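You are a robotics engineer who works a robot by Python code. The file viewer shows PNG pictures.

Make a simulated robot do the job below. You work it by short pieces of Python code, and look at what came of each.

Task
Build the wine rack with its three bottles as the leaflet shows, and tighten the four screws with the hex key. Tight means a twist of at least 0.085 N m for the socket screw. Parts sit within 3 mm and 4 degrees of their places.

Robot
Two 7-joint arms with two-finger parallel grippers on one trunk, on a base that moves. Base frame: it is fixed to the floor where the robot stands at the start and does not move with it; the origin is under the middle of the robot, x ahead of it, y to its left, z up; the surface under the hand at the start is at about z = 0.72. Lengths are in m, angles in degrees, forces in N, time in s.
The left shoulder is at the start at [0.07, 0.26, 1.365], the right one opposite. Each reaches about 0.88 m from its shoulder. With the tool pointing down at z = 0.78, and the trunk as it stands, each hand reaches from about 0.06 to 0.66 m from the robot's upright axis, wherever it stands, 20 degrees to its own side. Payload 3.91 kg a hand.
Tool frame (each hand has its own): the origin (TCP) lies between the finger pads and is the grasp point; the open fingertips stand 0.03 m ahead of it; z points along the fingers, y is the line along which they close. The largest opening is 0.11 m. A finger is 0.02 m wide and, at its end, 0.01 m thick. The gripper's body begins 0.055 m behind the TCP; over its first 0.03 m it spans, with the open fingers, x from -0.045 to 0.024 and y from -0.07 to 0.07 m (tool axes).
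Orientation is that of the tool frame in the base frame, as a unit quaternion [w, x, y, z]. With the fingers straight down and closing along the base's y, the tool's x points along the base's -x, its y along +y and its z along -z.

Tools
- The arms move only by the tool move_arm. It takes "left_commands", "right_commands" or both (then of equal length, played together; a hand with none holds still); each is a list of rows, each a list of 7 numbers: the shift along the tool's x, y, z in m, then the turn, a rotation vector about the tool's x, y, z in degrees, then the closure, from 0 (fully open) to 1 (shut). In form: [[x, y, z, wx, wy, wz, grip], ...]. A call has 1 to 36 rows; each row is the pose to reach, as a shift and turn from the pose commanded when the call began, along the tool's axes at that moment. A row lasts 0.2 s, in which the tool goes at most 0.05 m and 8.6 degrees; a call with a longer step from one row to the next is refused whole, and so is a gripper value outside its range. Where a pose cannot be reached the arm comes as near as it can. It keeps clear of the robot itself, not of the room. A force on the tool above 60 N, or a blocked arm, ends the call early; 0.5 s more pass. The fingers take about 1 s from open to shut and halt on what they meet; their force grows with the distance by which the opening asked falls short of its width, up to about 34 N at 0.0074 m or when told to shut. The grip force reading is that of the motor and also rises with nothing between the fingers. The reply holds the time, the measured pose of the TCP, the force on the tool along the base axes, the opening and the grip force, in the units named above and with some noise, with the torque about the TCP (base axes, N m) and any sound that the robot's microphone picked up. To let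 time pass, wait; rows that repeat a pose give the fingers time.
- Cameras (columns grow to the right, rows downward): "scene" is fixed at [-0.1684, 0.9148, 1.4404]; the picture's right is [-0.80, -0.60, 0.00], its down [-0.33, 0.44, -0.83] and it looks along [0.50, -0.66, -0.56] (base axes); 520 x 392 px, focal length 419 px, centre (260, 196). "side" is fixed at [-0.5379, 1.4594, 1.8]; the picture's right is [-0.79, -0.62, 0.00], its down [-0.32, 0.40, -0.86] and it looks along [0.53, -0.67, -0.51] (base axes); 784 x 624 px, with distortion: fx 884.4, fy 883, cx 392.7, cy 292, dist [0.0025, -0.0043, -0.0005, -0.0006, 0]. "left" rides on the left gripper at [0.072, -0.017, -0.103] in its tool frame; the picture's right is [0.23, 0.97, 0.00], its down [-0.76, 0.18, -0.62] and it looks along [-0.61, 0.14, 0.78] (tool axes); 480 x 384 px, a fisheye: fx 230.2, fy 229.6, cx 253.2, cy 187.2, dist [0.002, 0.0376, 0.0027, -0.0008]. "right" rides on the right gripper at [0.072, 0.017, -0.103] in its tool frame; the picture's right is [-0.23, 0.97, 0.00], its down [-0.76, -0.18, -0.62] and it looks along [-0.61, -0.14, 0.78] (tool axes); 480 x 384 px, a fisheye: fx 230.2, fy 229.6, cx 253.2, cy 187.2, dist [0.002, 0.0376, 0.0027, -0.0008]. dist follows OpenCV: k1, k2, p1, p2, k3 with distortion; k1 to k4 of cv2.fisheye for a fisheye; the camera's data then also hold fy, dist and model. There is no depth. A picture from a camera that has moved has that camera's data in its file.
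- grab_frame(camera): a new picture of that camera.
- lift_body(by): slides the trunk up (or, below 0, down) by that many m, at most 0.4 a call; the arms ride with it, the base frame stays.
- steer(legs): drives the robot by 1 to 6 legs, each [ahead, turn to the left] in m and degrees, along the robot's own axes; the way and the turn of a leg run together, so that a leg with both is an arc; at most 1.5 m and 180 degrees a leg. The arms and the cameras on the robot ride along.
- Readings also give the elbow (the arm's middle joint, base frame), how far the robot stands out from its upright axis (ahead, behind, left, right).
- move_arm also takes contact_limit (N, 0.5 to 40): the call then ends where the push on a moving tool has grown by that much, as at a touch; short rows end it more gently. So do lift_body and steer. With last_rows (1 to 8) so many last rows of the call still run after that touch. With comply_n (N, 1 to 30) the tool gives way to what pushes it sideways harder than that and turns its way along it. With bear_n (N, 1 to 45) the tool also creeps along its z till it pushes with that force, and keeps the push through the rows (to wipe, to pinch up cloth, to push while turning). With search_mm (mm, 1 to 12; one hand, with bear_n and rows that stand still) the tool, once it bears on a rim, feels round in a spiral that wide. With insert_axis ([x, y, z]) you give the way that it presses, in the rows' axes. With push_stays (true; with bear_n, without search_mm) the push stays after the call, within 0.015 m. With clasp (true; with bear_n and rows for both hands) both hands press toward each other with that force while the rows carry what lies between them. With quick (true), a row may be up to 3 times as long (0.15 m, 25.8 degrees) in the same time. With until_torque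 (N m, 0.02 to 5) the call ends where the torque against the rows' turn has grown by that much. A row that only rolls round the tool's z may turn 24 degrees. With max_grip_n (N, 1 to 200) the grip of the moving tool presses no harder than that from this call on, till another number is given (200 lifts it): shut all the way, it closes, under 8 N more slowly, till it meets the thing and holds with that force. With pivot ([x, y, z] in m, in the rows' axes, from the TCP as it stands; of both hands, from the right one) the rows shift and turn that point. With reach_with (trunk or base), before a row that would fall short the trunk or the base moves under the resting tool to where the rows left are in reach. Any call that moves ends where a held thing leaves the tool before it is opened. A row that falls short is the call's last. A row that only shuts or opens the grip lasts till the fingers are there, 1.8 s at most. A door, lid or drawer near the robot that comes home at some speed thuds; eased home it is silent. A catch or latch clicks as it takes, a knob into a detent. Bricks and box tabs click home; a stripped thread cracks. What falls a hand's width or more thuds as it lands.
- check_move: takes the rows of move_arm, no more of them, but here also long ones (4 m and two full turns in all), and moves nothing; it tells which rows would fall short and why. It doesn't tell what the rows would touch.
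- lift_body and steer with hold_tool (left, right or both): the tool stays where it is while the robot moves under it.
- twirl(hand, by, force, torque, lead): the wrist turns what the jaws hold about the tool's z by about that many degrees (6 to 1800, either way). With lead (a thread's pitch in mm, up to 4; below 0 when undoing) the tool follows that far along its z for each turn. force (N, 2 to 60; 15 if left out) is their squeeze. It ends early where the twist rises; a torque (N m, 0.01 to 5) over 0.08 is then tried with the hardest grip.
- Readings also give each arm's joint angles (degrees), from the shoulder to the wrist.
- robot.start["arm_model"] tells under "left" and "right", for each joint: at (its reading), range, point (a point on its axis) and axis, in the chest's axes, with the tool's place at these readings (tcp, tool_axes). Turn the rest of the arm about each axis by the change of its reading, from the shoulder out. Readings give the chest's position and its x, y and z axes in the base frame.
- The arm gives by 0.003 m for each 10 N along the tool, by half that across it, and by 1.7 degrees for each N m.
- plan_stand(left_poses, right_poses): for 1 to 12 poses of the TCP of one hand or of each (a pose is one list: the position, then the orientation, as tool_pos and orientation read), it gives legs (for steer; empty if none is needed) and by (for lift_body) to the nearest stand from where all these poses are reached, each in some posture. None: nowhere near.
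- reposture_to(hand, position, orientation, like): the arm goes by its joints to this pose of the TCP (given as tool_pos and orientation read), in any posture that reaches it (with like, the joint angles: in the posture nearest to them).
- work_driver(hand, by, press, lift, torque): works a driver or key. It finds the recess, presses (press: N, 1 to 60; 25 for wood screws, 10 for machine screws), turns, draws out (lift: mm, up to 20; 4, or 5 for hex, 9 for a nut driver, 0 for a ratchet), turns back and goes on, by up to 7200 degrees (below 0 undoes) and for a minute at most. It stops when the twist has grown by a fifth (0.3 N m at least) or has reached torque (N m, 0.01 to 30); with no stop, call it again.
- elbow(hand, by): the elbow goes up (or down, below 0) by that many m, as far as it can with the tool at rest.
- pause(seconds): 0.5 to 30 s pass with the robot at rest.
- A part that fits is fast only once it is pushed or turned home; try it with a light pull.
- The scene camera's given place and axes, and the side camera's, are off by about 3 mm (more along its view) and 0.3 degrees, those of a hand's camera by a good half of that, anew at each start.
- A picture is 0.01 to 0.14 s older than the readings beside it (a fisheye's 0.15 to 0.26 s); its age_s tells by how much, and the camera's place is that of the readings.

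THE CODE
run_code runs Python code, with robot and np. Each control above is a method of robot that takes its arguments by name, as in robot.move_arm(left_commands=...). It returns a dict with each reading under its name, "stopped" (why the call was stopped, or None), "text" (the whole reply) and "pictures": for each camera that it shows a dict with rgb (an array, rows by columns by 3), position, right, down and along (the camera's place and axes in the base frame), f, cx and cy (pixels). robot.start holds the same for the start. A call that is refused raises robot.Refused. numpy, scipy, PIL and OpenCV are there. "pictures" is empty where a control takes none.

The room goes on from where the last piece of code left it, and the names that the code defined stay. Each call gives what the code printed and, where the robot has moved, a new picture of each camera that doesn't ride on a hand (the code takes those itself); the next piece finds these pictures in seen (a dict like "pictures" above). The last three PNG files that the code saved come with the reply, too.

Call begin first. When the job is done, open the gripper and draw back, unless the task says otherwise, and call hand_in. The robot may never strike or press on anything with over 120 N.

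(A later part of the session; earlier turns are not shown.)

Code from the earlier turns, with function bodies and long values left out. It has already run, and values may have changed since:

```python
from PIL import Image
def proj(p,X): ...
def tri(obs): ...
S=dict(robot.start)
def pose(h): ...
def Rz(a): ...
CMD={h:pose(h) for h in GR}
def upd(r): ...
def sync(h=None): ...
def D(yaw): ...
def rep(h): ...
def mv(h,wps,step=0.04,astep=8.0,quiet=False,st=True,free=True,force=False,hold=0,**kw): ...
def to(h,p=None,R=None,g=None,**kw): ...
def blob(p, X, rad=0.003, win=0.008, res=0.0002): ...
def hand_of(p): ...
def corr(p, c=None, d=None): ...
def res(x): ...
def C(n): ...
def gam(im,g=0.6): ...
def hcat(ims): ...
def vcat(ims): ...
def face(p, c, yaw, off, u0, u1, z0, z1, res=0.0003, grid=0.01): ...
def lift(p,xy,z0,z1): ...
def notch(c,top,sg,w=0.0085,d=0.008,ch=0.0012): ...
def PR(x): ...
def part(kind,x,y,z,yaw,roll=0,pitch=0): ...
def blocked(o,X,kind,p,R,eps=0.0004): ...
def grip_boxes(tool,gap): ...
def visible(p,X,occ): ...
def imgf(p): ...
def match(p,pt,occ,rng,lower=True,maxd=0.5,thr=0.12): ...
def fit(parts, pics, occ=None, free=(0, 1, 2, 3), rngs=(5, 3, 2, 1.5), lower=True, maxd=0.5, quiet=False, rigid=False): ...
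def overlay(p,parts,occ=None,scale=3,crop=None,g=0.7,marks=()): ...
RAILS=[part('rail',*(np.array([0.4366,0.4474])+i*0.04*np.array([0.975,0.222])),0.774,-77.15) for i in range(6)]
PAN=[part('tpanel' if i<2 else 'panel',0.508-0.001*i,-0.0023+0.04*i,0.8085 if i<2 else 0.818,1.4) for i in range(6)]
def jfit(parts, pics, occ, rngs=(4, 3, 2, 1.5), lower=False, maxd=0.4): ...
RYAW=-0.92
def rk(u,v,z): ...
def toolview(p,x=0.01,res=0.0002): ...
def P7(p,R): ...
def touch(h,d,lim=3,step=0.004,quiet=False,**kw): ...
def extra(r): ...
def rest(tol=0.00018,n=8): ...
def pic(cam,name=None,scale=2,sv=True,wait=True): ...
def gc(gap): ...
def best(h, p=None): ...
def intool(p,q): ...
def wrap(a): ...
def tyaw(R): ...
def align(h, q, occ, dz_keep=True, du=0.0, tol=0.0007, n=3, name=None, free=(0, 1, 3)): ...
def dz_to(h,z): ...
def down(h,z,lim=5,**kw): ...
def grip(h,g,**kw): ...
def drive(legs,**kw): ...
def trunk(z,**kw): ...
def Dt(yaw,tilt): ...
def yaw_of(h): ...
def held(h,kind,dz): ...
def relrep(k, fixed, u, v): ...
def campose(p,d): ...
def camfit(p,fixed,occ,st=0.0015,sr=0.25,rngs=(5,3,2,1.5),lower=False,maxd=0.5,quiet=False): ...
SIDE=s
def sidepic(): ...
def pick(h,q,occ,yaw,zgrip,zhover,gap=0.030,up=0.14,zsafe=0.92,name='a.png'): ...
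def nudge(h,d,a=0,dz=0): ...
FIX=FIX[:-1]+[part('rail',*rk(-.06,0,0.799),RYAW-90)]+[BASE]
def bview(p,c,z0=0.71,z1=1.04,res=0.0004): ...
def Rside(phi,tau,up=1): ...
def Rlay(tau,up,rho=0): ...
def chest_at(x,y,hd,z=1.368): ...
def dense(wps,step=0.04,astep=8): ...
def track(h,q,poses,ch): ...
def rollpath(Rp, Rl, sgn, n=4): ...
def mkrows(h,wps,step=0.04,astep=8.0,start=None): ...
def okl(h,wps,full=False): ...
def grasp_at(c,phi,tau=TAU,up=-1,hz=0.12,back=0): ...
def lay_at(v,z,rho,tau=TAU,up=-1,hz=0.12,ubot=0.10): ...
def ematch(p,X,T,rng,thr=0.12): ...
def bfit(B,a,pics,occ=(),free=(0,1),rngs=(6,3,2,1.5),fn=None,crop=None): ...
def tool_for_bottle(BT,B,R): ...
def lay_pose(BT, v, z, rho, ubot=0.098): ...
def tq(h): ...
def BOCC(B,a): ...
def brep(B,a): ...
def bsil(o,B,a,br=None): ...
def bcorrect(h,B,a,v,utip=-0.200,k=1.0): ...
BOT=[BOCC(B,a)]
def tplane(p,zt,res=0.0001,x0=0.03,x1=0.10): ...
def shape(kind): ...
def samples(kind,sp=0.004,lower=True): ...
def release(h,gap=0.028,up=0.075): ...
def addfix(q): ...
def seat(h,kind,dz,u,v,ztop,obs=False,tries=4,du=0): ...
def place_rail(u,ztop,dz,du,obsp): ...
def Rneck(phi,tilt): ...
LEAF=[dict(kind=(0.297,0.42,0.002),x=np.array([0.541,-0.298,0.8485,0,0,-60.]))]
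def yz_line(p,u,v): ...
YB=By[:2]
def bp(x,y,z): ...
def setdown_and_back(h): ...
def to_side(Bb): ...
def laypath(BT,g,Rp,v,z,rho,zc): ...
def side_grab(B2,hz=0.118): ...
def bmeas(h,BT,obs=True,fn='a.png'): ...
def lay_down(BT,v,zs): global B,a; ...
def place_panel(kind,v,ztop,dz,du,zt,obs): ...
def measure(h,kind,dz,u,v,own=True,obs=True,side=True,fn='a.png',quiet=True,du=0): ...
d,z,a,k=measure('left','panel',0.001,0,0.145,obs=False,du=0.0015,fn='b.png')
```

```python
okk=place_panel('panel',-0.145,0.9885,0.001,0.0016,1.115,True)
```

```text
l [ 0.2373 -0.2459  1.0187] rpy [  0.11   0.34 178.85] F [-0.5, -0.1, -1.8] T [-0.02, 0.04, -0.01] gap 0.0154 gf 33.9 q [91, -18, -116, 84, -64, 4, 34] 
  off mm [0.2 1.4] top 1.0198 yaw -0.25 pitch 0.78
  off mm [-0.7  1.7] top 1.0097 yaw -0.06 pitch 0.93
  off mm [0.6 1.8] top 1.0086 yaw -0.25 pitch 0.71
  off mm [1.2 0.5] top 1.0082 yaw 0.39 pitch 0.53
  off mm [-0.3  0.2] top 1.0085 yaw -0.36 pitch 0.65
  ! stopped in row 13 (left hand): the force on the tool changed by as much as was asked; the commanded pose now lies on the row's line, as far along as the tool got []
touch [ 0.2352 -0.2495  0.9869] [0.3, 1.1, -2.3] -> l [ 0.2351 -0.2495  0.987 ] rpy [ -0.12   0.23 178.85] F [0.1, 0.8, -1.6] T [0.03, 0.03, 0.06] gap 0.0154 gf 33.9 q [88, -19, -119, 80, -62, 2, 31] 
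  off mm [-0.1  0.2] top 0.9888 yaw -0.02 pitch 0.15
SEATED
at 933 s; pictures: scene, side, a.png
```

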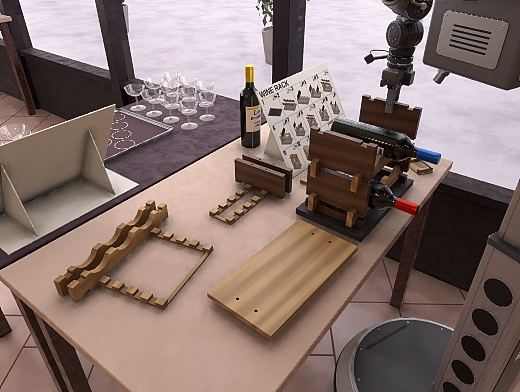

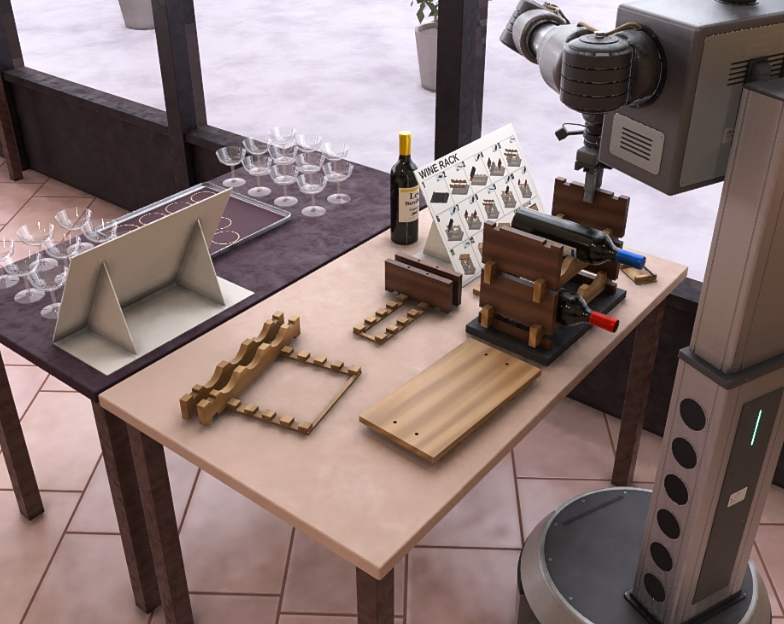

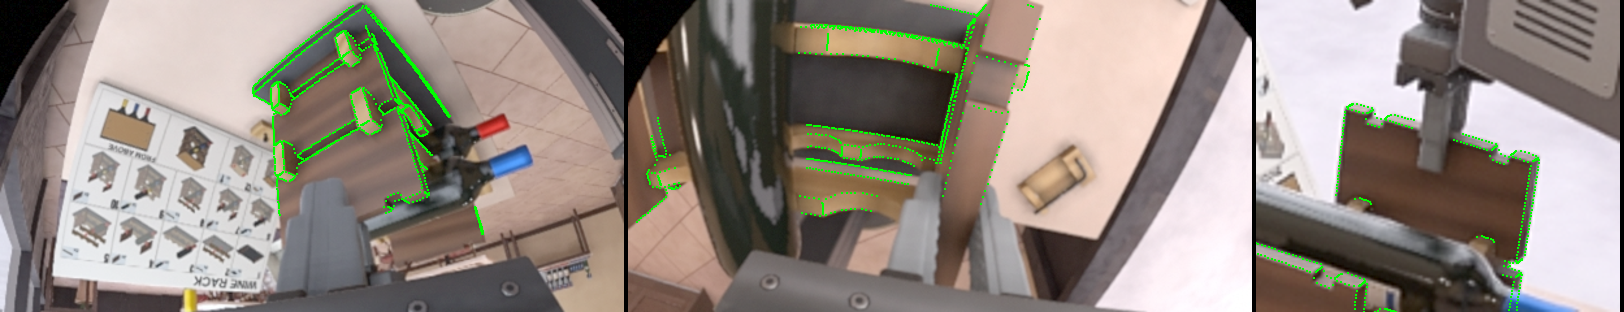

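```python
release('left',0.028,0.10); addfix(part('panel',*rk(0,-0.145,0.9885),RYAW))
def inchest(s,c,hd):
    R=Rz(hd); q=dict(s); q['position']=R.T@(s['position']-np.array(c))
    for k in('right','down','along'): q[k]=R.T@s[k]
    return q
A=inchest(SIDE,[0,0,1.3654],0); Bc=inchest(SIDE,[-0.119,0,1.389],-22.3); Cc=inchest(SIDE,[-0.1188,0,1.3482],15.4)
print(tri([(A,549,171),(Bc,601,162),(Cc,630,216)])); print(tri([(A,639,204),(Bc,671,195),(Cc,738,236)]))
mv('left',[([0.30,-0.1,1.10],D(-150)),([0.42,0.25,1.10],D(-90))],quiet=True)
to('right',[0.10,-0.42,1.17],quiet=True)
```

```text
l [ 0.2352 -0.2498  0.9869] rpy [ -0.12   0.23 178.97] F [0.0, 0.1, 0.4] T [0.01, 0.0, 0.0] gap 0.0278 gf 0.2 q [88, -19, -119, 80, -62, 2, 31] 
(array([ 0.1332,  0.1682, -0.177 ]), [5.71, 4.07, 1.66])
(array([-0.0356,  0.1704, -0.1806]), [3.37, 3.4, 0.57])
at 947 s; pictures: scene, side
```

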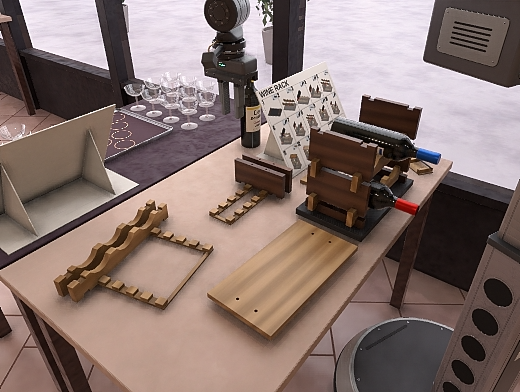

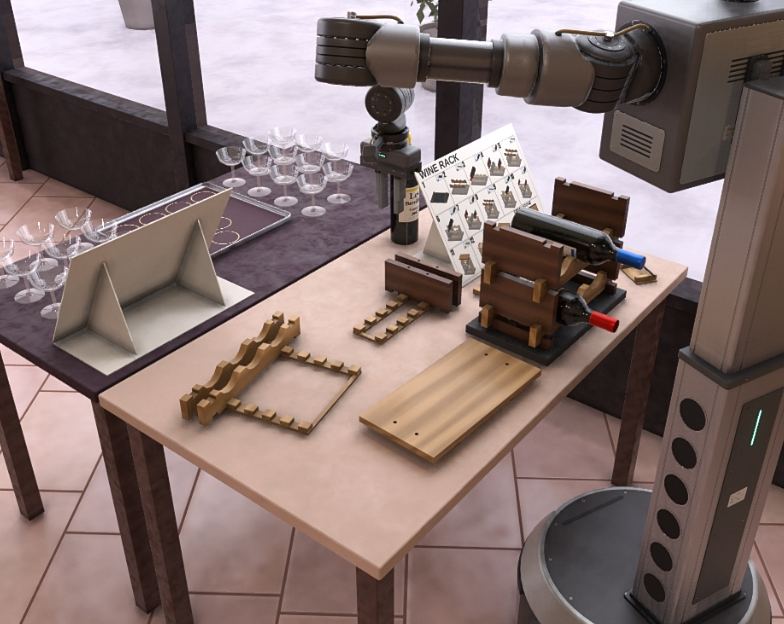

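```python
print(S['right_elbow'])
mv('right',[([0.28,-0.40,1.22],D(-280))]); print(S['right_elbow'])
to('left',[0.42,0.36,1.10],D(-80),quiet=True)
drive([[0.10,0]]); trunk(1.26); print(S['right_elbow'],pose('right')[0],pose('left')[0])
o=pick('left',RAILS[4],RAILS[4:],-77.2,0.761,0.815,up=0.14,zsafe=0.93)
```

```text
[-0.1928, -0.6418, 1.4121]
r [ 0.2831 -0.4013  1.2214] rpy [-0.01  0.16 80.18] F [0.8, 0.0, -0.8] T [0.01, -0.02, 0.01] gap 0.0 gf 24.8 q [117, 27, -116, 104, -71, 20, 62] 
[0.0855, -0.5275, 1.5467]
base [-0.0254, -0.0378, -22.2] chest [-0.0252, -0.0381, 1.3974] None []
chest [-0.0249, -0.0376, 1.2605] None []
[0.1795, -0.565, 1.4076] [ 0.376  -0.4394  1.0833] [0.515  0.3199 0.9644]
 align: part [  0.5929   0.4811   0.7735 -77.5155] off mm [3.8 0.9] deg -0.08
 align: part [  0.5923   0.4814   0.7735 -77.4686] off mm [-0.6  0.4] deg -0.04
l [0.5921 0.4839 0.758 ] rpy [  0.16  -0.02 -77.5 ] F [0.0, -0.5, 0.2] T [0.0, 0.05, -0.02] gap 0.0159 gf 33.5 q [65, 66, -119, 51, -40, 20, 33] 
l [0.5944 0.4857 0.8978] rpy [  0.14  -0.18 -77.41] F [-0.2, 0.2, -1.8] T [0.04, 0.01, -0.02] gap 0.0159 gf 34.0 q [88, 78, -114, 66, -66, 10, 25] 
rail [  0.5937   0.4854   0.9145 -76.8751   0.       1.4059] n 50 med 0.14 moved [-0.03  0.64  2.46  0.52  0.    1.41]
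in hand [  0.6   0.2 -17.9] expected dz 15.5
at 981 s; pictures: scene, side, a.png
```

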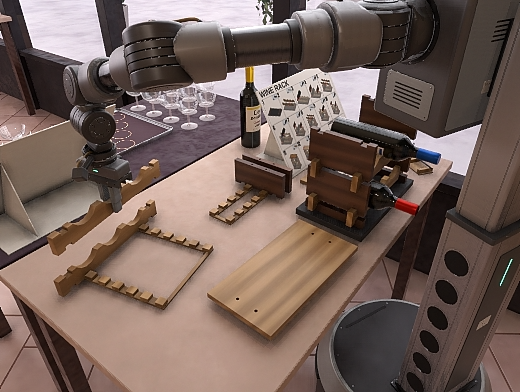

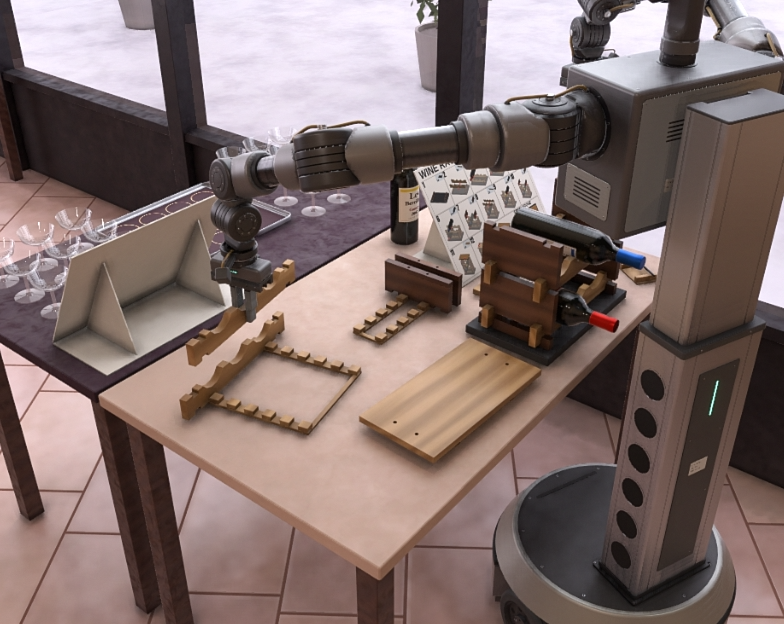

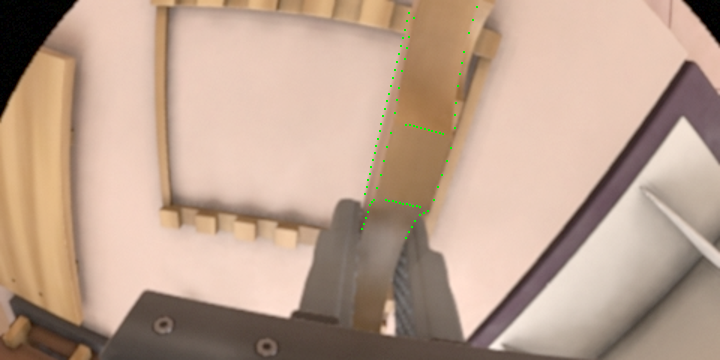

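```python
trunk(1.40); drive([[-0.13,0]])
print(okl('right',[([0.20,-0.34,1.085],Dt(-300,38))]),okl('left',[([0.44,0.5,1.09],D(-80)),([0.36,0.33,1.09],D(-90.9)),(rk(0.08,0.05,1.09),D(-90.9)),(rk(0.06,0,1.0),D(-90.9)),(rk(-0.06,0,1.09),D(-90.9)),(rk(-0.06,0,1.0),D(-90.9))]))
okk=place_rail(.06,1.0187,0.016,0.0003,[0.20,-0.34,1.085]); print(S['right_elbow'])
```

```text
chest [-0.0251, -0.0387, 1.4008] None []
base [-0.1464, 0.0109, -22.4] chest [-0.1446, 0.0109, 1.4009] None []
6 rows: every row is in reach 22 rows: every row is in reach
l [ 0.3013 -0.1058  1.0325] rpy [  0.32   0.16 -90.89] F [0.6, 0.3, -1.6] T [0.0, -0.01, 0.02] gap 0.0159 gf 34.0 q [90, 6, -114, 100, -66, -5, 114] 
  off mm [ 1.1 -3.6] top 1.0488 yaw -0.54 pitch -0.34
  off mm [ 0.5 -0.1] top 1.0389 yaw -0.53 pitch -0.35
  off mm [0.2 0.1] top 1.0383 yaw -0.13 pitch -0.45
  ! stopped in row 11 (left hand): the force on the tool changed by as much as was asked; the commanded pose now lies on the row's line, as far along as the tool got []
touch [ 0.2994 -0.1008  1.0066] [-2.0, -1.0, -1.1] -> l [ 0.2992 -0.1008  1.0065] rpy [  0.08  -0.4  -90.65] F [-0.3, -1.1, -0.2] T [0.01, -0.03, -0.02] gap 0.0159 gf 33.6 q [86, 7, -115, 98, -65, -8, 112] 
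  off mm [0.5 0.5] top 1.0218 yaw -0.55 pitch -2.04
  ! stopped in row 4 (left hand): the force on the tool changed by as much as was asked; the commanded pose now lies on the row's line, as far along as the tool got []
touch [ 0.3001 -0.1037  1.0026] [-0.2, -0.6, -1.4] -> l [ 0.3001 -0.1037  1.0027] rpy [  0.24   0.08 -90.4 ] F [-0.5, -0.4, -2.2] T [0.03, 0.03, -0.24] gap 0.0159 gf 33.9 q [86, 6, -115, 97, -65, -7, 112] 
  off mm [ 0.1 -0.6] top 1.0183 yaw -0.15 pitch -0.44
SEATED
[-0.0573, -0.6135, 1.382]
at 1016 s; pictures: scene, side, a.png
```

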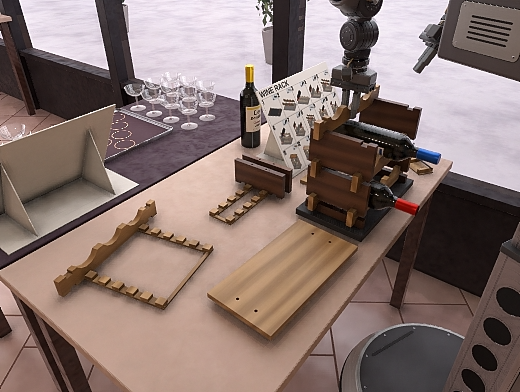

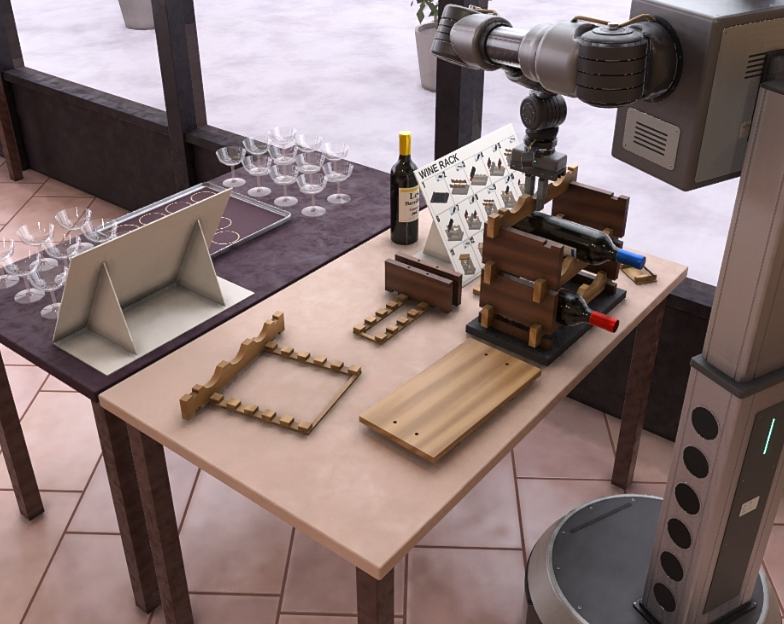

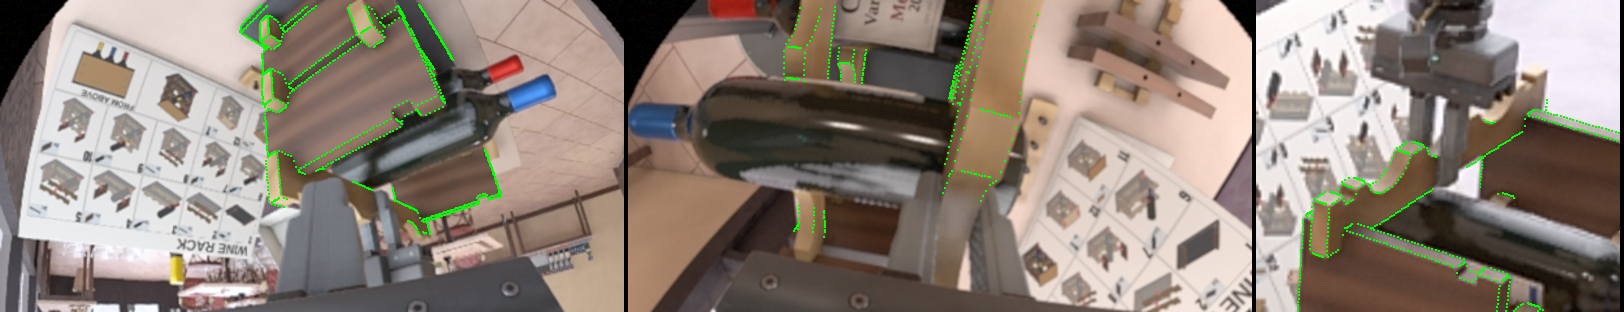

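```python
release('left',0.032,0.09); addfix(part('rail',*rk(.06,0,1.0185),RYAW-90))
mv('left',[([0.36,0.1,1.11],D(-90)),([0.40,0.38,1.11],D(-80))],quiet=True)
mv('right',[([0.18,-0.37,1.15],Dt(-290,20)),([0.26,-0.38,1.24],D(-280))],quiet=True)
drive([[0.135,0]]); trunk(1.255); print(S['right_elbow'],pose('right')[0],pose('left')[0])
o=pick('left',RAILS[5],RAILS[5:],-77.3,0.762,0.815,up=0.14,zsafe=0.93)
```

```text
l [ 0.2991 -0.1009  1.0026] rpy [  0.32   0.16 -90.4 ] F [-0.1, -0.3, -0.6] T [0.01, -0.06, 0.0] gap 0.0319 gf 0.1 q [86, 6, -115, 98, -65, -7, 113] 
base [-0.0234, -0.0411, -22.0] chest [-0.0217, -0.0388, 1.4145] None []
chest [-0.0234, -0.0383, 1.2547] None []
[0.1919, -0.5526, 1.4086] [ 0.3856 -0.4269  1.081 ] [0.5226 0.3354 0.9459]
 align: part [  0.6318   0.4901   0.7732 -77.3821] off mm [2.6 2.2] deg -0.14
 align: part [  0.632    0.4911   0.7732 -77.4391] off mm [-0.6 -0.6] deg -0.2
l [0.6343 0.4933 0.7601] rpy [ -0.07   0.09 -77.18] F [-1.1, -0.2, -1.2] T [-0.03, 0.02, 0.01] gap 0.0159 gf 34.3 q [63, 56, -120, 29, -45, 33, 26] 
l [0.6325 0.4944 0.9007] rpy [ -0.07   0.09 -77.18] F [-0.3, -0.6, -1.7] T [0.01, -0.03, 0.02] gap 0.0159 gf 34.0 q [92, 70, -122, 53, -66, 18, 21] 
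rail [  0.6334   0.4926   0.9129 -76.9727   0.       1.7284] n 47 med 0.08 moved [ 0.26 -0.17  0.17  0.15  0.    1.73]
in hand [ -0.2   0.2 -13.3] expected dz 13.1
at 1059 s; pictures: scene, side, a.png
```

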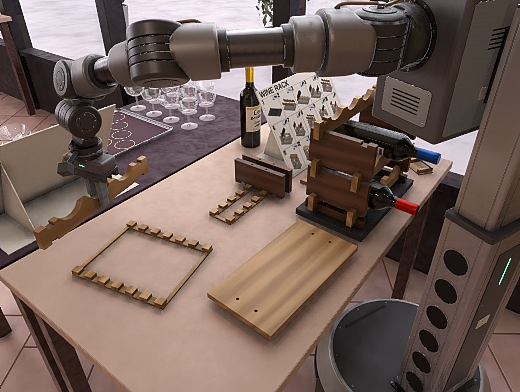

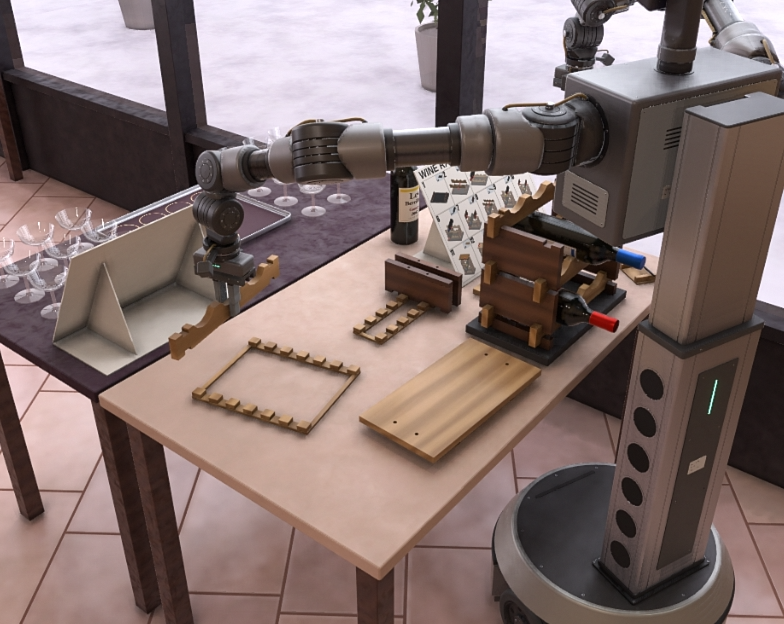

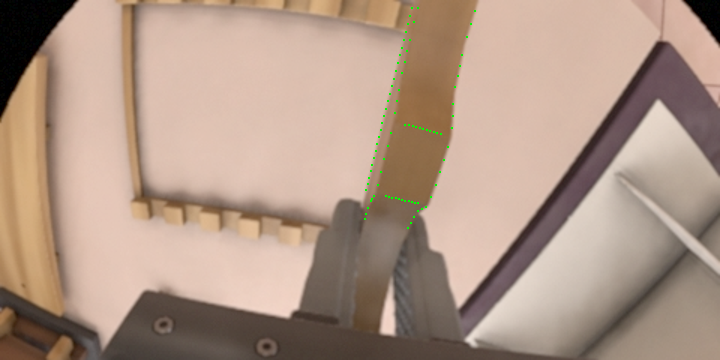

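```python
trunk(1.40); drive([[-0.14,0]])
okk=place_rail(-.06,1.0187,0.0133,-0.0002,[0.14,-0.345,1.09]); print(S['right_elbow'])
```

```text
chest [-0.0212, -0.0391, 1.4004] None []
base [-0.1482, 0.0136, -21.7] chest [-0.1483, 0.0119, 1.4025] None []
l [ 0.1796 -0.1032  1.0364] rpy [  0.     0.   -90.65] F [-0.5, -0.7, -1.5] T [-0.04, -0.01, 0.01] gap 0.0159 gf 34.1 q [92, -4, -115, 117, -67, -9, 140] 
  off mm [-0.4 -1.5] top 1.0494 yaw -0.17 pitch -0.21
  off mm [1.4 0. ] top 1.0391 yaw -0.23 pitch -0.24
  off mm [ 1.7 -0.2] top 1.0394 yaw -0.24 pitch -0.23
  off mm [ 0.5 -0.5] top 1.0398 yaw -0.29 pitch -0.27
  off mm [0.  0.1] top 1.0392 yaw -0.28 pitch -0.27
  ! stopped in row 13 (left hand): the force on the tool changed by as much as was asked; the commanded pose now lies on the row's line, as far along as the tool got []
touch [ 0.1795 -0.1011  1.0045] [1.1, -0.2, -0.7] -> l [ 0.1793 -0.1008  1.0042] rpy [  0.08  -0.08 -90.65] F [0.7, -0.7, -0.8] T [-0.08, -0.02, -0.03] gap 0.0159 gf 33.9 q [88, -4, -117, 114, -66, -12, 137] 
  off mm [ 0.5 -0.3] top 1.0180 yaw -0.04 pitch -0.44
SEATED
[-0.1152, -0.6282, 1.3846]
at 1095 s; pictures: scene, side, a.png
```

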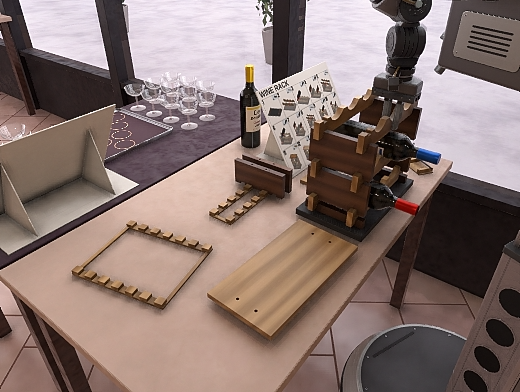

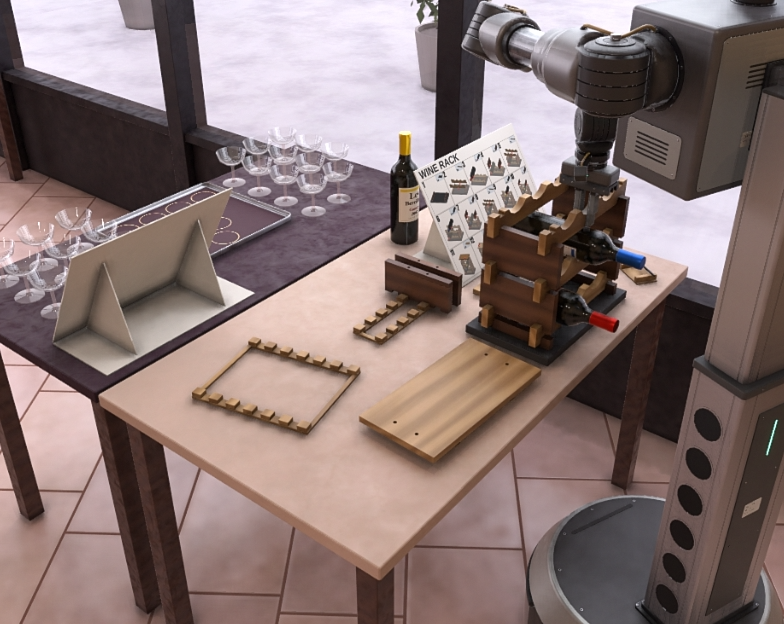

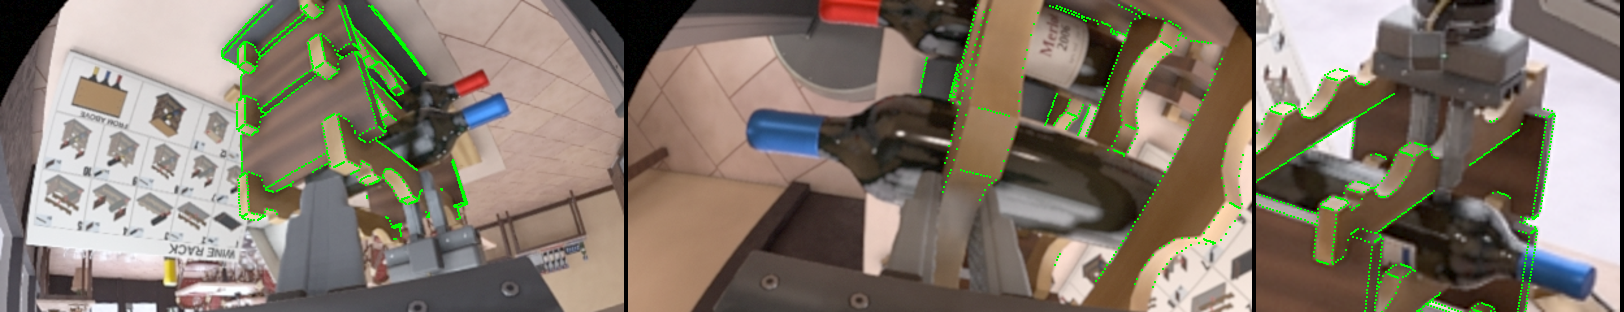

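```python
release('left',0.032,0.09); addfix(part('rail',*rk(-.06,0,1.0185),RYAW-90))
mv('left',[(rk(0.08,0.03,1.11),D(-90)),([0.42,0.20,1.18],D(-90))],quiet=True)
mv('right',[([0.17,-0.39,1.16],D(-280)),([0.24,-0.43,1.22],D(-220),gc(0.07))],quiet=True)
drive([[0,37],[0.025,0]]); trunk(1.35); rep('right')
mv('right',[([0.53,-0.20,1.17],Rneck(0,20)),([0.65,-0.20,1.085],Rneck(0,40))])
p=pic('right'); By,_=bfit([*YB,0.72],[0,0,1],[p,SIDE],LEAF,fn='a.png',rngs=(6,4,3,2)); print(S['right_elbow'])
```

```text
l [ 0.1793 -0.1011  1.0041] rpy [  0.     0.   -90.65] F [0.1, -1.0, 0.1] T [0.02, 0.02, 0.0] gap 0.0319 gf 0.2 q [88, -4, -117, 114, -66, -12, 137] 
base [-0.1241, 0.0172, 15.1] chest [-0.1255, 0.018, 1.3978] None []
chest [-0.1256, 0.0186, 1.3511] None []
r [ 0.4534 -0.1026  1.1738] rpy [ -0.23  -0.12 177.02] F [-0.6, -0.3, -0.5] T [-0.01, -0.01, 0.0] gap 0.0702 gf 0.1 q [119, 32, -120, 104, -70, 20, -4] 
r [ 0.6516 -0.1997  1.0843] rpy [   0.33   39.88 -179.76] F [0.0, -0.6, -0.1] T [0.02, -0.01, -0.02] gap 0.0702 gf 0.1 q [100, 44, -122, 86, -44, -25, -36] 
bottle [ 0.7288 -0.2006  0.72  ] [0. 0. 1.] r 0.0360 n 296 med 0.35
[0.3544, -0.3739, 1.3909]
at 1124 s; pictures: scene, side, a.png
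```

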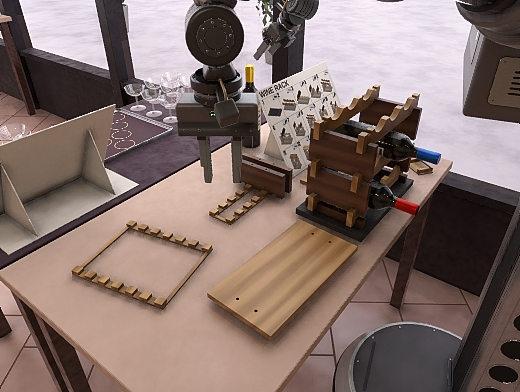

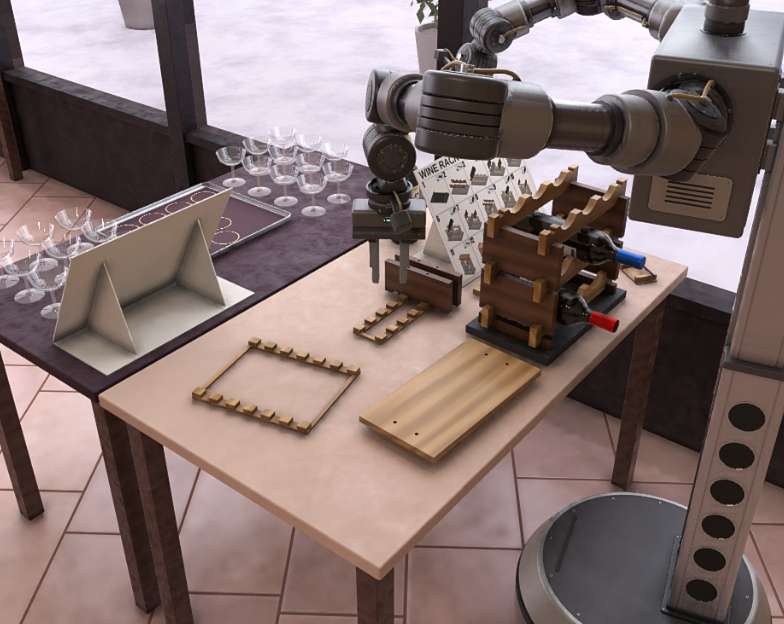

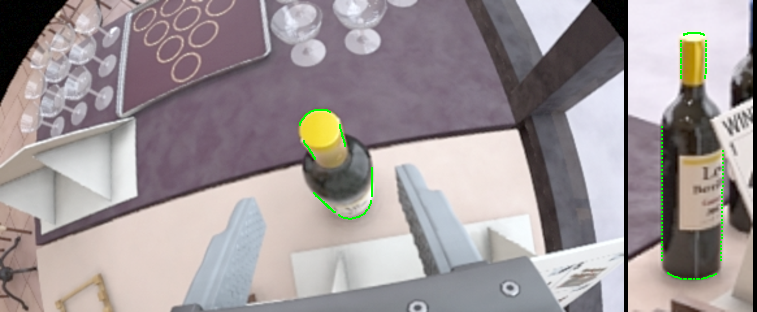

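```python
YB=By[:2]; Rn=Rneck(0,40); gp=np.r_[YB,0.990]-Rn[:,2]*0.004
to('right',gp-Rn[:,2]*0.075,Rn,quiet=True)
p=pic('right'); By,_=bfit(By,[0,0,1],[p],LEAF,rngs=(5,3,2)); t,R=p['tool']; print('neck in tool',R.T@(np.r_[By[:2],0.99]-t))
d=np.r_[By[:2],0.990]-Rn[:,2]*0.005-t
mv('right',[(CMD['right'][0]+d,Rn)],step=0.005,contact_limit=3,free=False)
assert not S['stopped']
grip('right',gc(0.037)); grip('right',1); GP=pose('right'); p0=pic('right'); assert 0.027<S['right_finger_gap']<0.032
mv('right',[(CMD['right'][0]+[0,0,0.02],CMD['right'][1])],step=0.004,free=False)
upd(robot.pause(seconds=1.5))
p=pic('right'); hcat([Image.fromarray(q['rgb'][60:240,150:360]).resize((420,360)) for q in(p0,p)]).save('a.png')
Rn=GP[1]; off=GP[0]-np.r_[By[:2],0.72]; print(off)
print(okl('right',[(bp(*YB,0.30),Rn),(bp(0.66,-0.33,0.30),Rn),(bp(0.54,-0.39,0.30),Rn),(bp(0.51,-0.39,0.22),Rn)],True))
```

```text
bottle [ 0.7283 -0.1985  0.72  ] [0. 0. 1.] r 0.0360 n 152 med 0.65
neck in tool [-0.0016 -0.0009  0.0781]
r [ 0.7226 -0.2007  0.9934] rpy [  0.    39.99 180.  ] F [0.3, 0.2, 0.0] T [0.01, 0.0, -0.01] gap 0.0702 gf 0.0 q [86, 33, -122, 56, -30, -13, -46] 
r [ 0.7228 -0.2006  0.9932] rpy [  0.    39.99 180.  ] F [-0.1, -0.2, -0.9] T [0.07, -0.01, 0.01] gap 0.0374 gf 0.1 q [86, 33, -122, 56, -30, -13, -46] 
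r [ 0.7234 -0.1994  0.9948] rpy [   0.14   39.99 -179.95] F [-0.2, 1.7, -0.1] T [0.01, -0.01, -0.03] gap 0.0298 gf 33.5 q [86, 33, -122, 56, -30, -13, -46] 
r [ 0.7246 -0.2017  1.0126] rpy [ -0.14  39.77 179.95] F [0.4, -0.9, -11.1] T [-0.02, 0.09, 0.0] gap 0.0298 gf 33.9 q [88, 34, -121, 58, -32, -13, -46] 
[-0.0049 -0.0009  0.2748]
14 rows: every row is in reach
at 1141 s; pictures: scene, side, a.png
```

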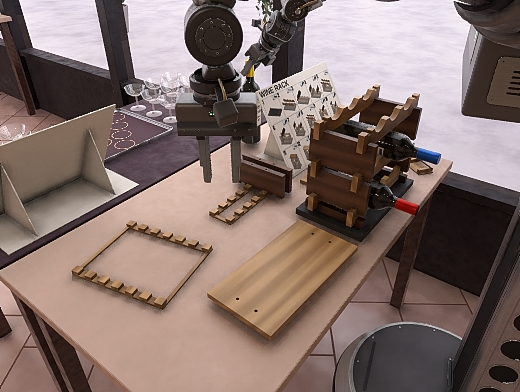

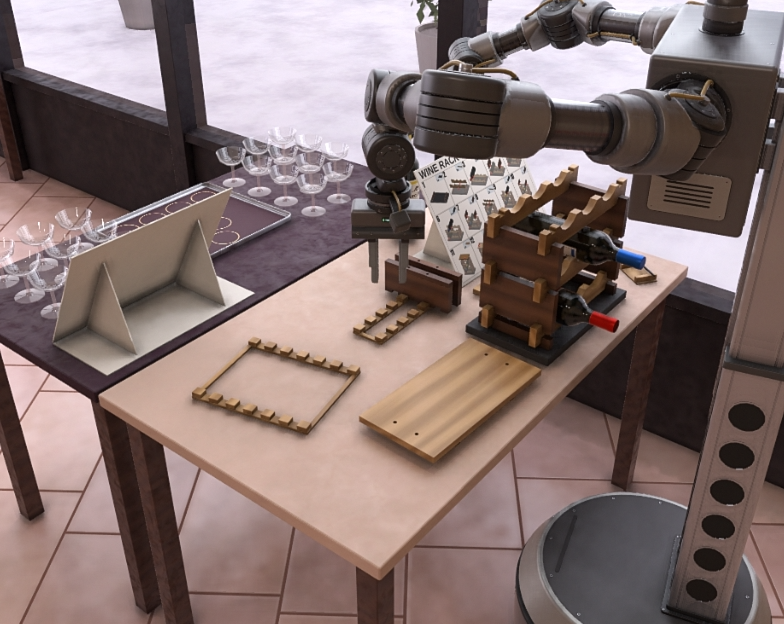

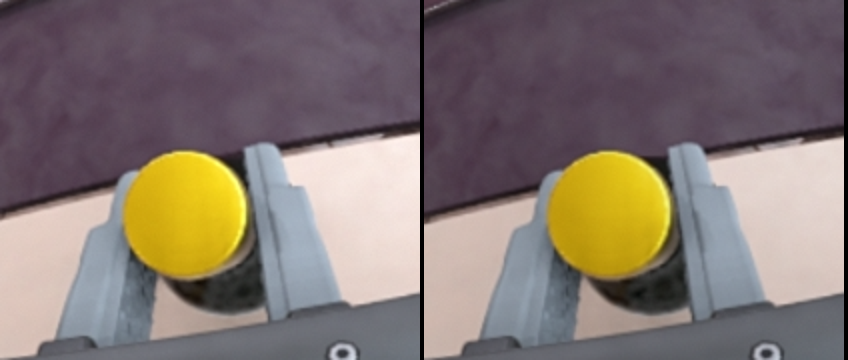

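```python
mv('right',[(bp(*YB,0.30),Rn)],step=0.012,quiet=True)
mv('right',[(bp(0.66,-0.33,0.30),Rn),(bp(0.54,-0.39,0.30),Rn),(bp(0.51,-0.39,0.22),Rn)],step=0.012)
drive([[0,-30]],hold_tool='right'); print(S['right_elbow'])
ST=np.array([0.335,-0.40])
mv('right',[(bp(0.39,-0.40,0.15),Rn),(bp(*ST,0.07),Rn),(bp(*ST,0.02),Rn)],step=0.012); print(S['right_elbow'])
st=touch('right',[0,0,-0.028],lim=10,step=0.0015)
assert st and abs(pose('right')[0][2]-0.995)<0.004
setdown_and_back('right')
p=pic('right'); By,_=bfit([*ST,0.72],[0,0,1],[p],FIX,rngs=(6,3,2),fn='a.png')
```

```text
r [ 0.5052 -0.393   1.2157] rpy [ -0.05  39.77 179.86] F [-0.5, 0.0, -12.0] T [0.0, 0.05, -0.01] gap 0.0298 gf 33.7 q [132, 82, -121, 115, -70, -19, -47] 
base [-0.1289, 0.0164, -15.5] chest [-0.1236, 0.0171, 1.3537] None []
[0.1301, -0.5095, 1.4709]
r [ 0.3298 -0.401   1.0156] rpy [  0.23  39.52 179.96] F [0.4, -0.5, -11.8] T [0.0, 0.04, -0.01] gap 0.0298 gf 33.8 q [91, 51, -123, 118, -27, -40, -58] 
[0.0486, -0.5877, 1.3419]
  ! stopped in row 19 (right hand): the force on the tool changed by as much as was asked; the commanded pose now lies on the row's line, as far along as the tool got []
touch [ 0.3296 -0.4013  0.9961] [0.1, 0.1, -8.3] -> r [ 0.33   -0.4012  0.996 ] rpy [   0.42   39.62 -179.85] F [-0.2, 0.0, -8.1] T [-0.1, 0.08, -0.01] gap 0.0298 gf 33.6 q [88, 50, -122, 116, -24, -40, -62] 
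r [ 0.3299 -0.401   0.996 ] rpy [   0.56   39.77 -179.8 ] F [-0.4, -1.3, -3.3] T [-0.07, 0.09, -0.04] gap 0.0298 gf 34.1 q [88, 50, -122, 116, -24, -40, -62] 
r [ 0.3263 -0.4014  0.9943] rpy [ -0.19  39.99 179.81] F [-0.1, -0.6, 0.4] T [0.04, 0.0, -0.04] gap 0.0359 gf 0.0 q [87, 51, -122, 115, -22, -40, -63] 
r [ 0.3264 -0.4014  0.9941] rpy [ -0.19  39.99 179.81] F [0.1, -1.0, 0.2] T [0.03, 0.04, -0.01] gap 0.07 gf 0.0 q [87, 51, -122, 115, -22, -40, -63] 
r [ 0.2772 -0.4006  1.0526] rpy [ -0.19  39.99 179.81] F [-0.5, 0.2, 0.4] T [0.01, -0.05, 0.0] gap 0.07 gf 0.1 q [96, 58, -122, 130, -34, -43, -54] 
bottle [ 0.3322 -0.4014  0.72  ] [0. 0. 1.] r 0.0360 n 152 med 0.54
at 1187 s; pictures: scene, side, a.png
```

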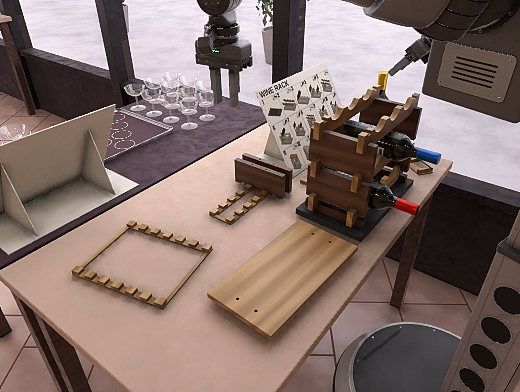

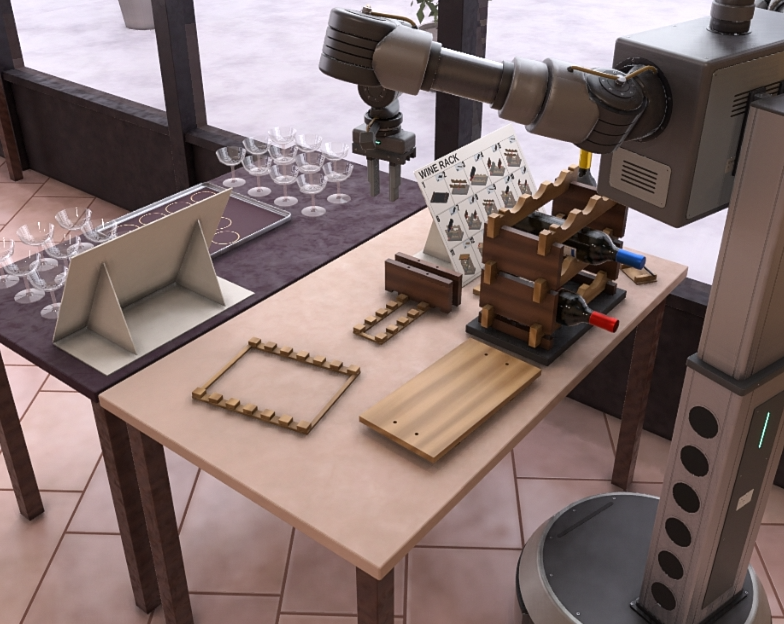

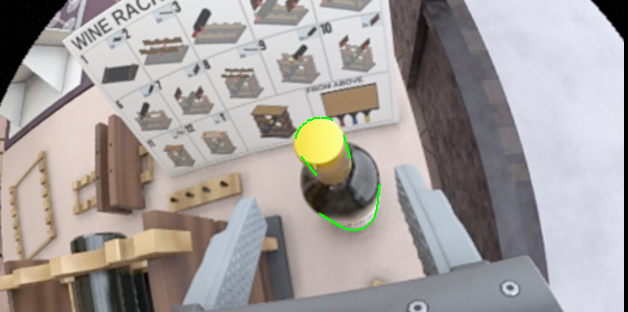

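```python
g,Rp,B2=to_side(By)
BT=side_grab(B2); print(BT)
trunk(1.41); rep('right')
for rho in(0,15,30):
    WP,pl_,Rl=laypath(BT,CMD['right'][0],CMD['right'][1],-0.0875,1.038,rho,1.135); print(rho,okl('right',WP+[(pl_+[0,0,0.05],Rl),(pl_,Rl)]))
```

```text
r [ 0.242  -0.4255  0.8594] rpy [ -0.95 -75.21  16.11] F [-0.9, -0.3, 0.6] T [-0.02, 0.04, 0.02] gap 0.0329 gf 0.0 q [37, 53, -116, 85, 56, 1, 65] 
r [ 0.2411 -0.4251  0.8586] rpy [ -1.12 -75.04  16.37] F [0.0, -0.8, 0.9] T [0.01, -0.03, 0.01] gap 0.1097 gf 0.0 q [37, 53, -116, 85, 56, 1, 65] 
[-0.0684, -0.561, 1.1415]
bottle [ 0.329  -0.4008  0.72  ] [0. 0. 1.] r 0.0360 n 72 med 0.50
axis in tool [-0.0015  0.0023  0.0936]
r [ 0.3217 -0.402   0.8415] rpy [ -1.07 -74.95  16.33] F [0.0, -0.3, 0.2] T [-0.02, 0.0, 0.01] gap 0.1097 gf 0.1 q [40, 43, -112, 74, 50, -1, 70] 
r [ 0.3219 -0.4021  0.8415] rpy [  1.19 -74.87  14.14] F [0.7, 0.3, 0.5] T [0.01, 0.02, 0.01] gap 0.0806 gf 0.1 q [40, 43, -112, 74, 50, -1, 71] 
r [ 0.3219 -0.4017  0.8415] rpy [  0.73 -75.1   14.51] F [-0.2, 0.1, 3.3] T [-0.18, 0.29, 0.1] gap 0.0736 gf 34.0 q [40, 43, -112, 74, 50, -1, 70] 
r [ 0.3221 -0.4031  0.8595] rpy [  0.15 -74.83  14.94] F [0.6, 1.1, -11.5] T [-0.05, 0.13, 0.02] gap 0.0736 gf 34.0 q [42, 46, -112, 80, 48, -3, 68] 
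(array([0.1156, 0.    , 0.0381]), array([-0.9664,  0.0033, -0.257 ]))
chest [-0.1238, 0.0182, 1.4096] None []
r [ 0.3203 -0.4027  0.9175] rpy [  0.38 -74.93  14.63] F [-0.5, 0.8, -12.4] T [0.01, 0.11, 0.03] gap 0.0736 gf 33.9 q [42, 46, -113, 80, 49, -3, 68] 
0 31 rows: every row is in reach
15 28 rows: every row is in reach
30 28 rows: every row is in reach
at 1212 s; pictures: scene, side, a.png
```

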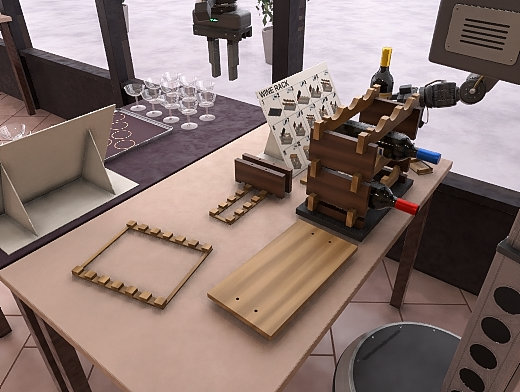

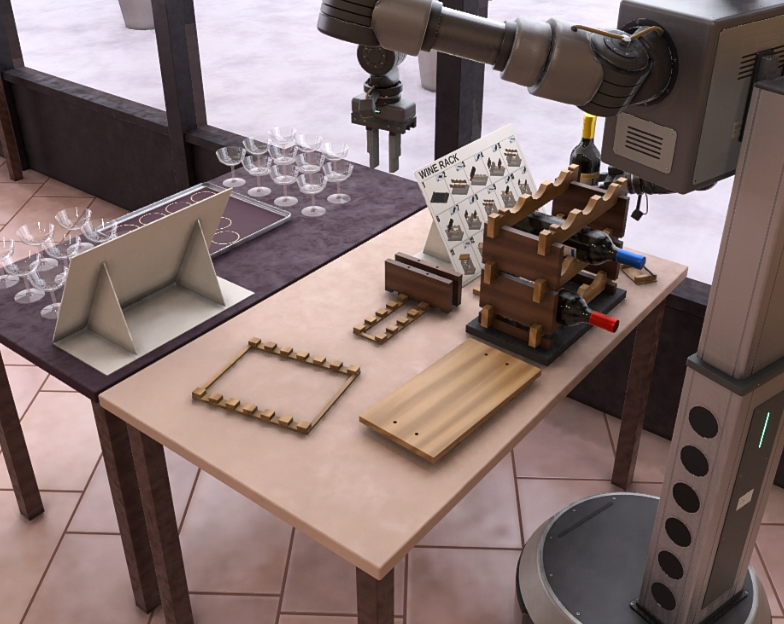

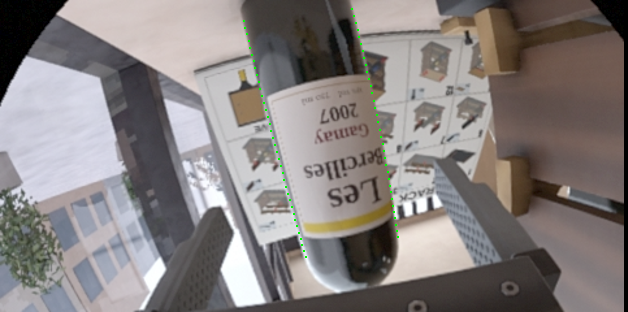

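```python
WP,pl_,Rl=laypath(BT,CMD['right'][0],CMD['right'][1],-0.0875,1.038,5,1.135); print(okl('right',WP+[(pl_+[0,0,0.05],Rl),(pl_,Rl)]))
mv('right',WP[:1],step=0.015,quiet=True)
for w in WP[1:]:
    mv('right',[w],step=0.015,astep=4,quiet=True); tq('right')
mv('right',[(pl_+[0,0,0.06],Rl)],step=0.012,quiet=True); sync('right')
mv('right',[(pl_+[0,0,0.022],Rl)],step=0.012); print(S['right_elbow'])
mv('left',[([0.36,0.12,1.15],Dt(-95,10),1),([0.21,-0.03,1.10],Dt(-100,35),1)],quiet=True)
B,a=bmeas('right',BT)
bcorrect('right',B,a,-0.0875,utip=-0.1995,k=0.8)
B,a=bmeas('right',BT,fn=None)
```

```text
31 rows: every row is in reach
   torque in tool axes [-0.07  0.09  0.04] force [7.6 5.7 6.4]
   torque in tool axes [-0.11 -0.   -0.01] force [1.7 8.3 8.7]
   torque in tool axes [-0.04 -0.06  0.01] force [-2.8  4.9 11.9]
   torque in tool axes [-0.   -0.09  0.01] force [-3.1  1.1 11.6]
r [ 0.2185 -0.1923  1.0676] rpy [ -5.78  14.95 177.39] F [0.3, -0.3, -12.5] T [0.0, 0.05, 0.02] gap 0.0736 gf 33.8 q [99, 13, -126, 133, -55, -31, 8] 
[0.2171, -0.4068, 1.4506]
bottle [ 0.3414 -0.1944  1.0571] [-0.9998  0.0199 -0.0005] r 0.0360 n 157 med 0.10
  rack frame: bottom u 0.1016 tip u -0.1964 | at the middle v -0.0884 z 1.0570 | yaw -0.22 pitch -0.03
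bottle [ 0.3384 -0.1917  1.0562] [-0.9999  0.0102  0.0012] r 0.0360 n 159 med 0.09
  rack frame: bottom u 0.0985 tip u -0.1995 | at the middle v -0.0868 z 1.0563 | yaw 0.34 pitch 0.07
at 1246 s; pictures: scene, side, a.png
```

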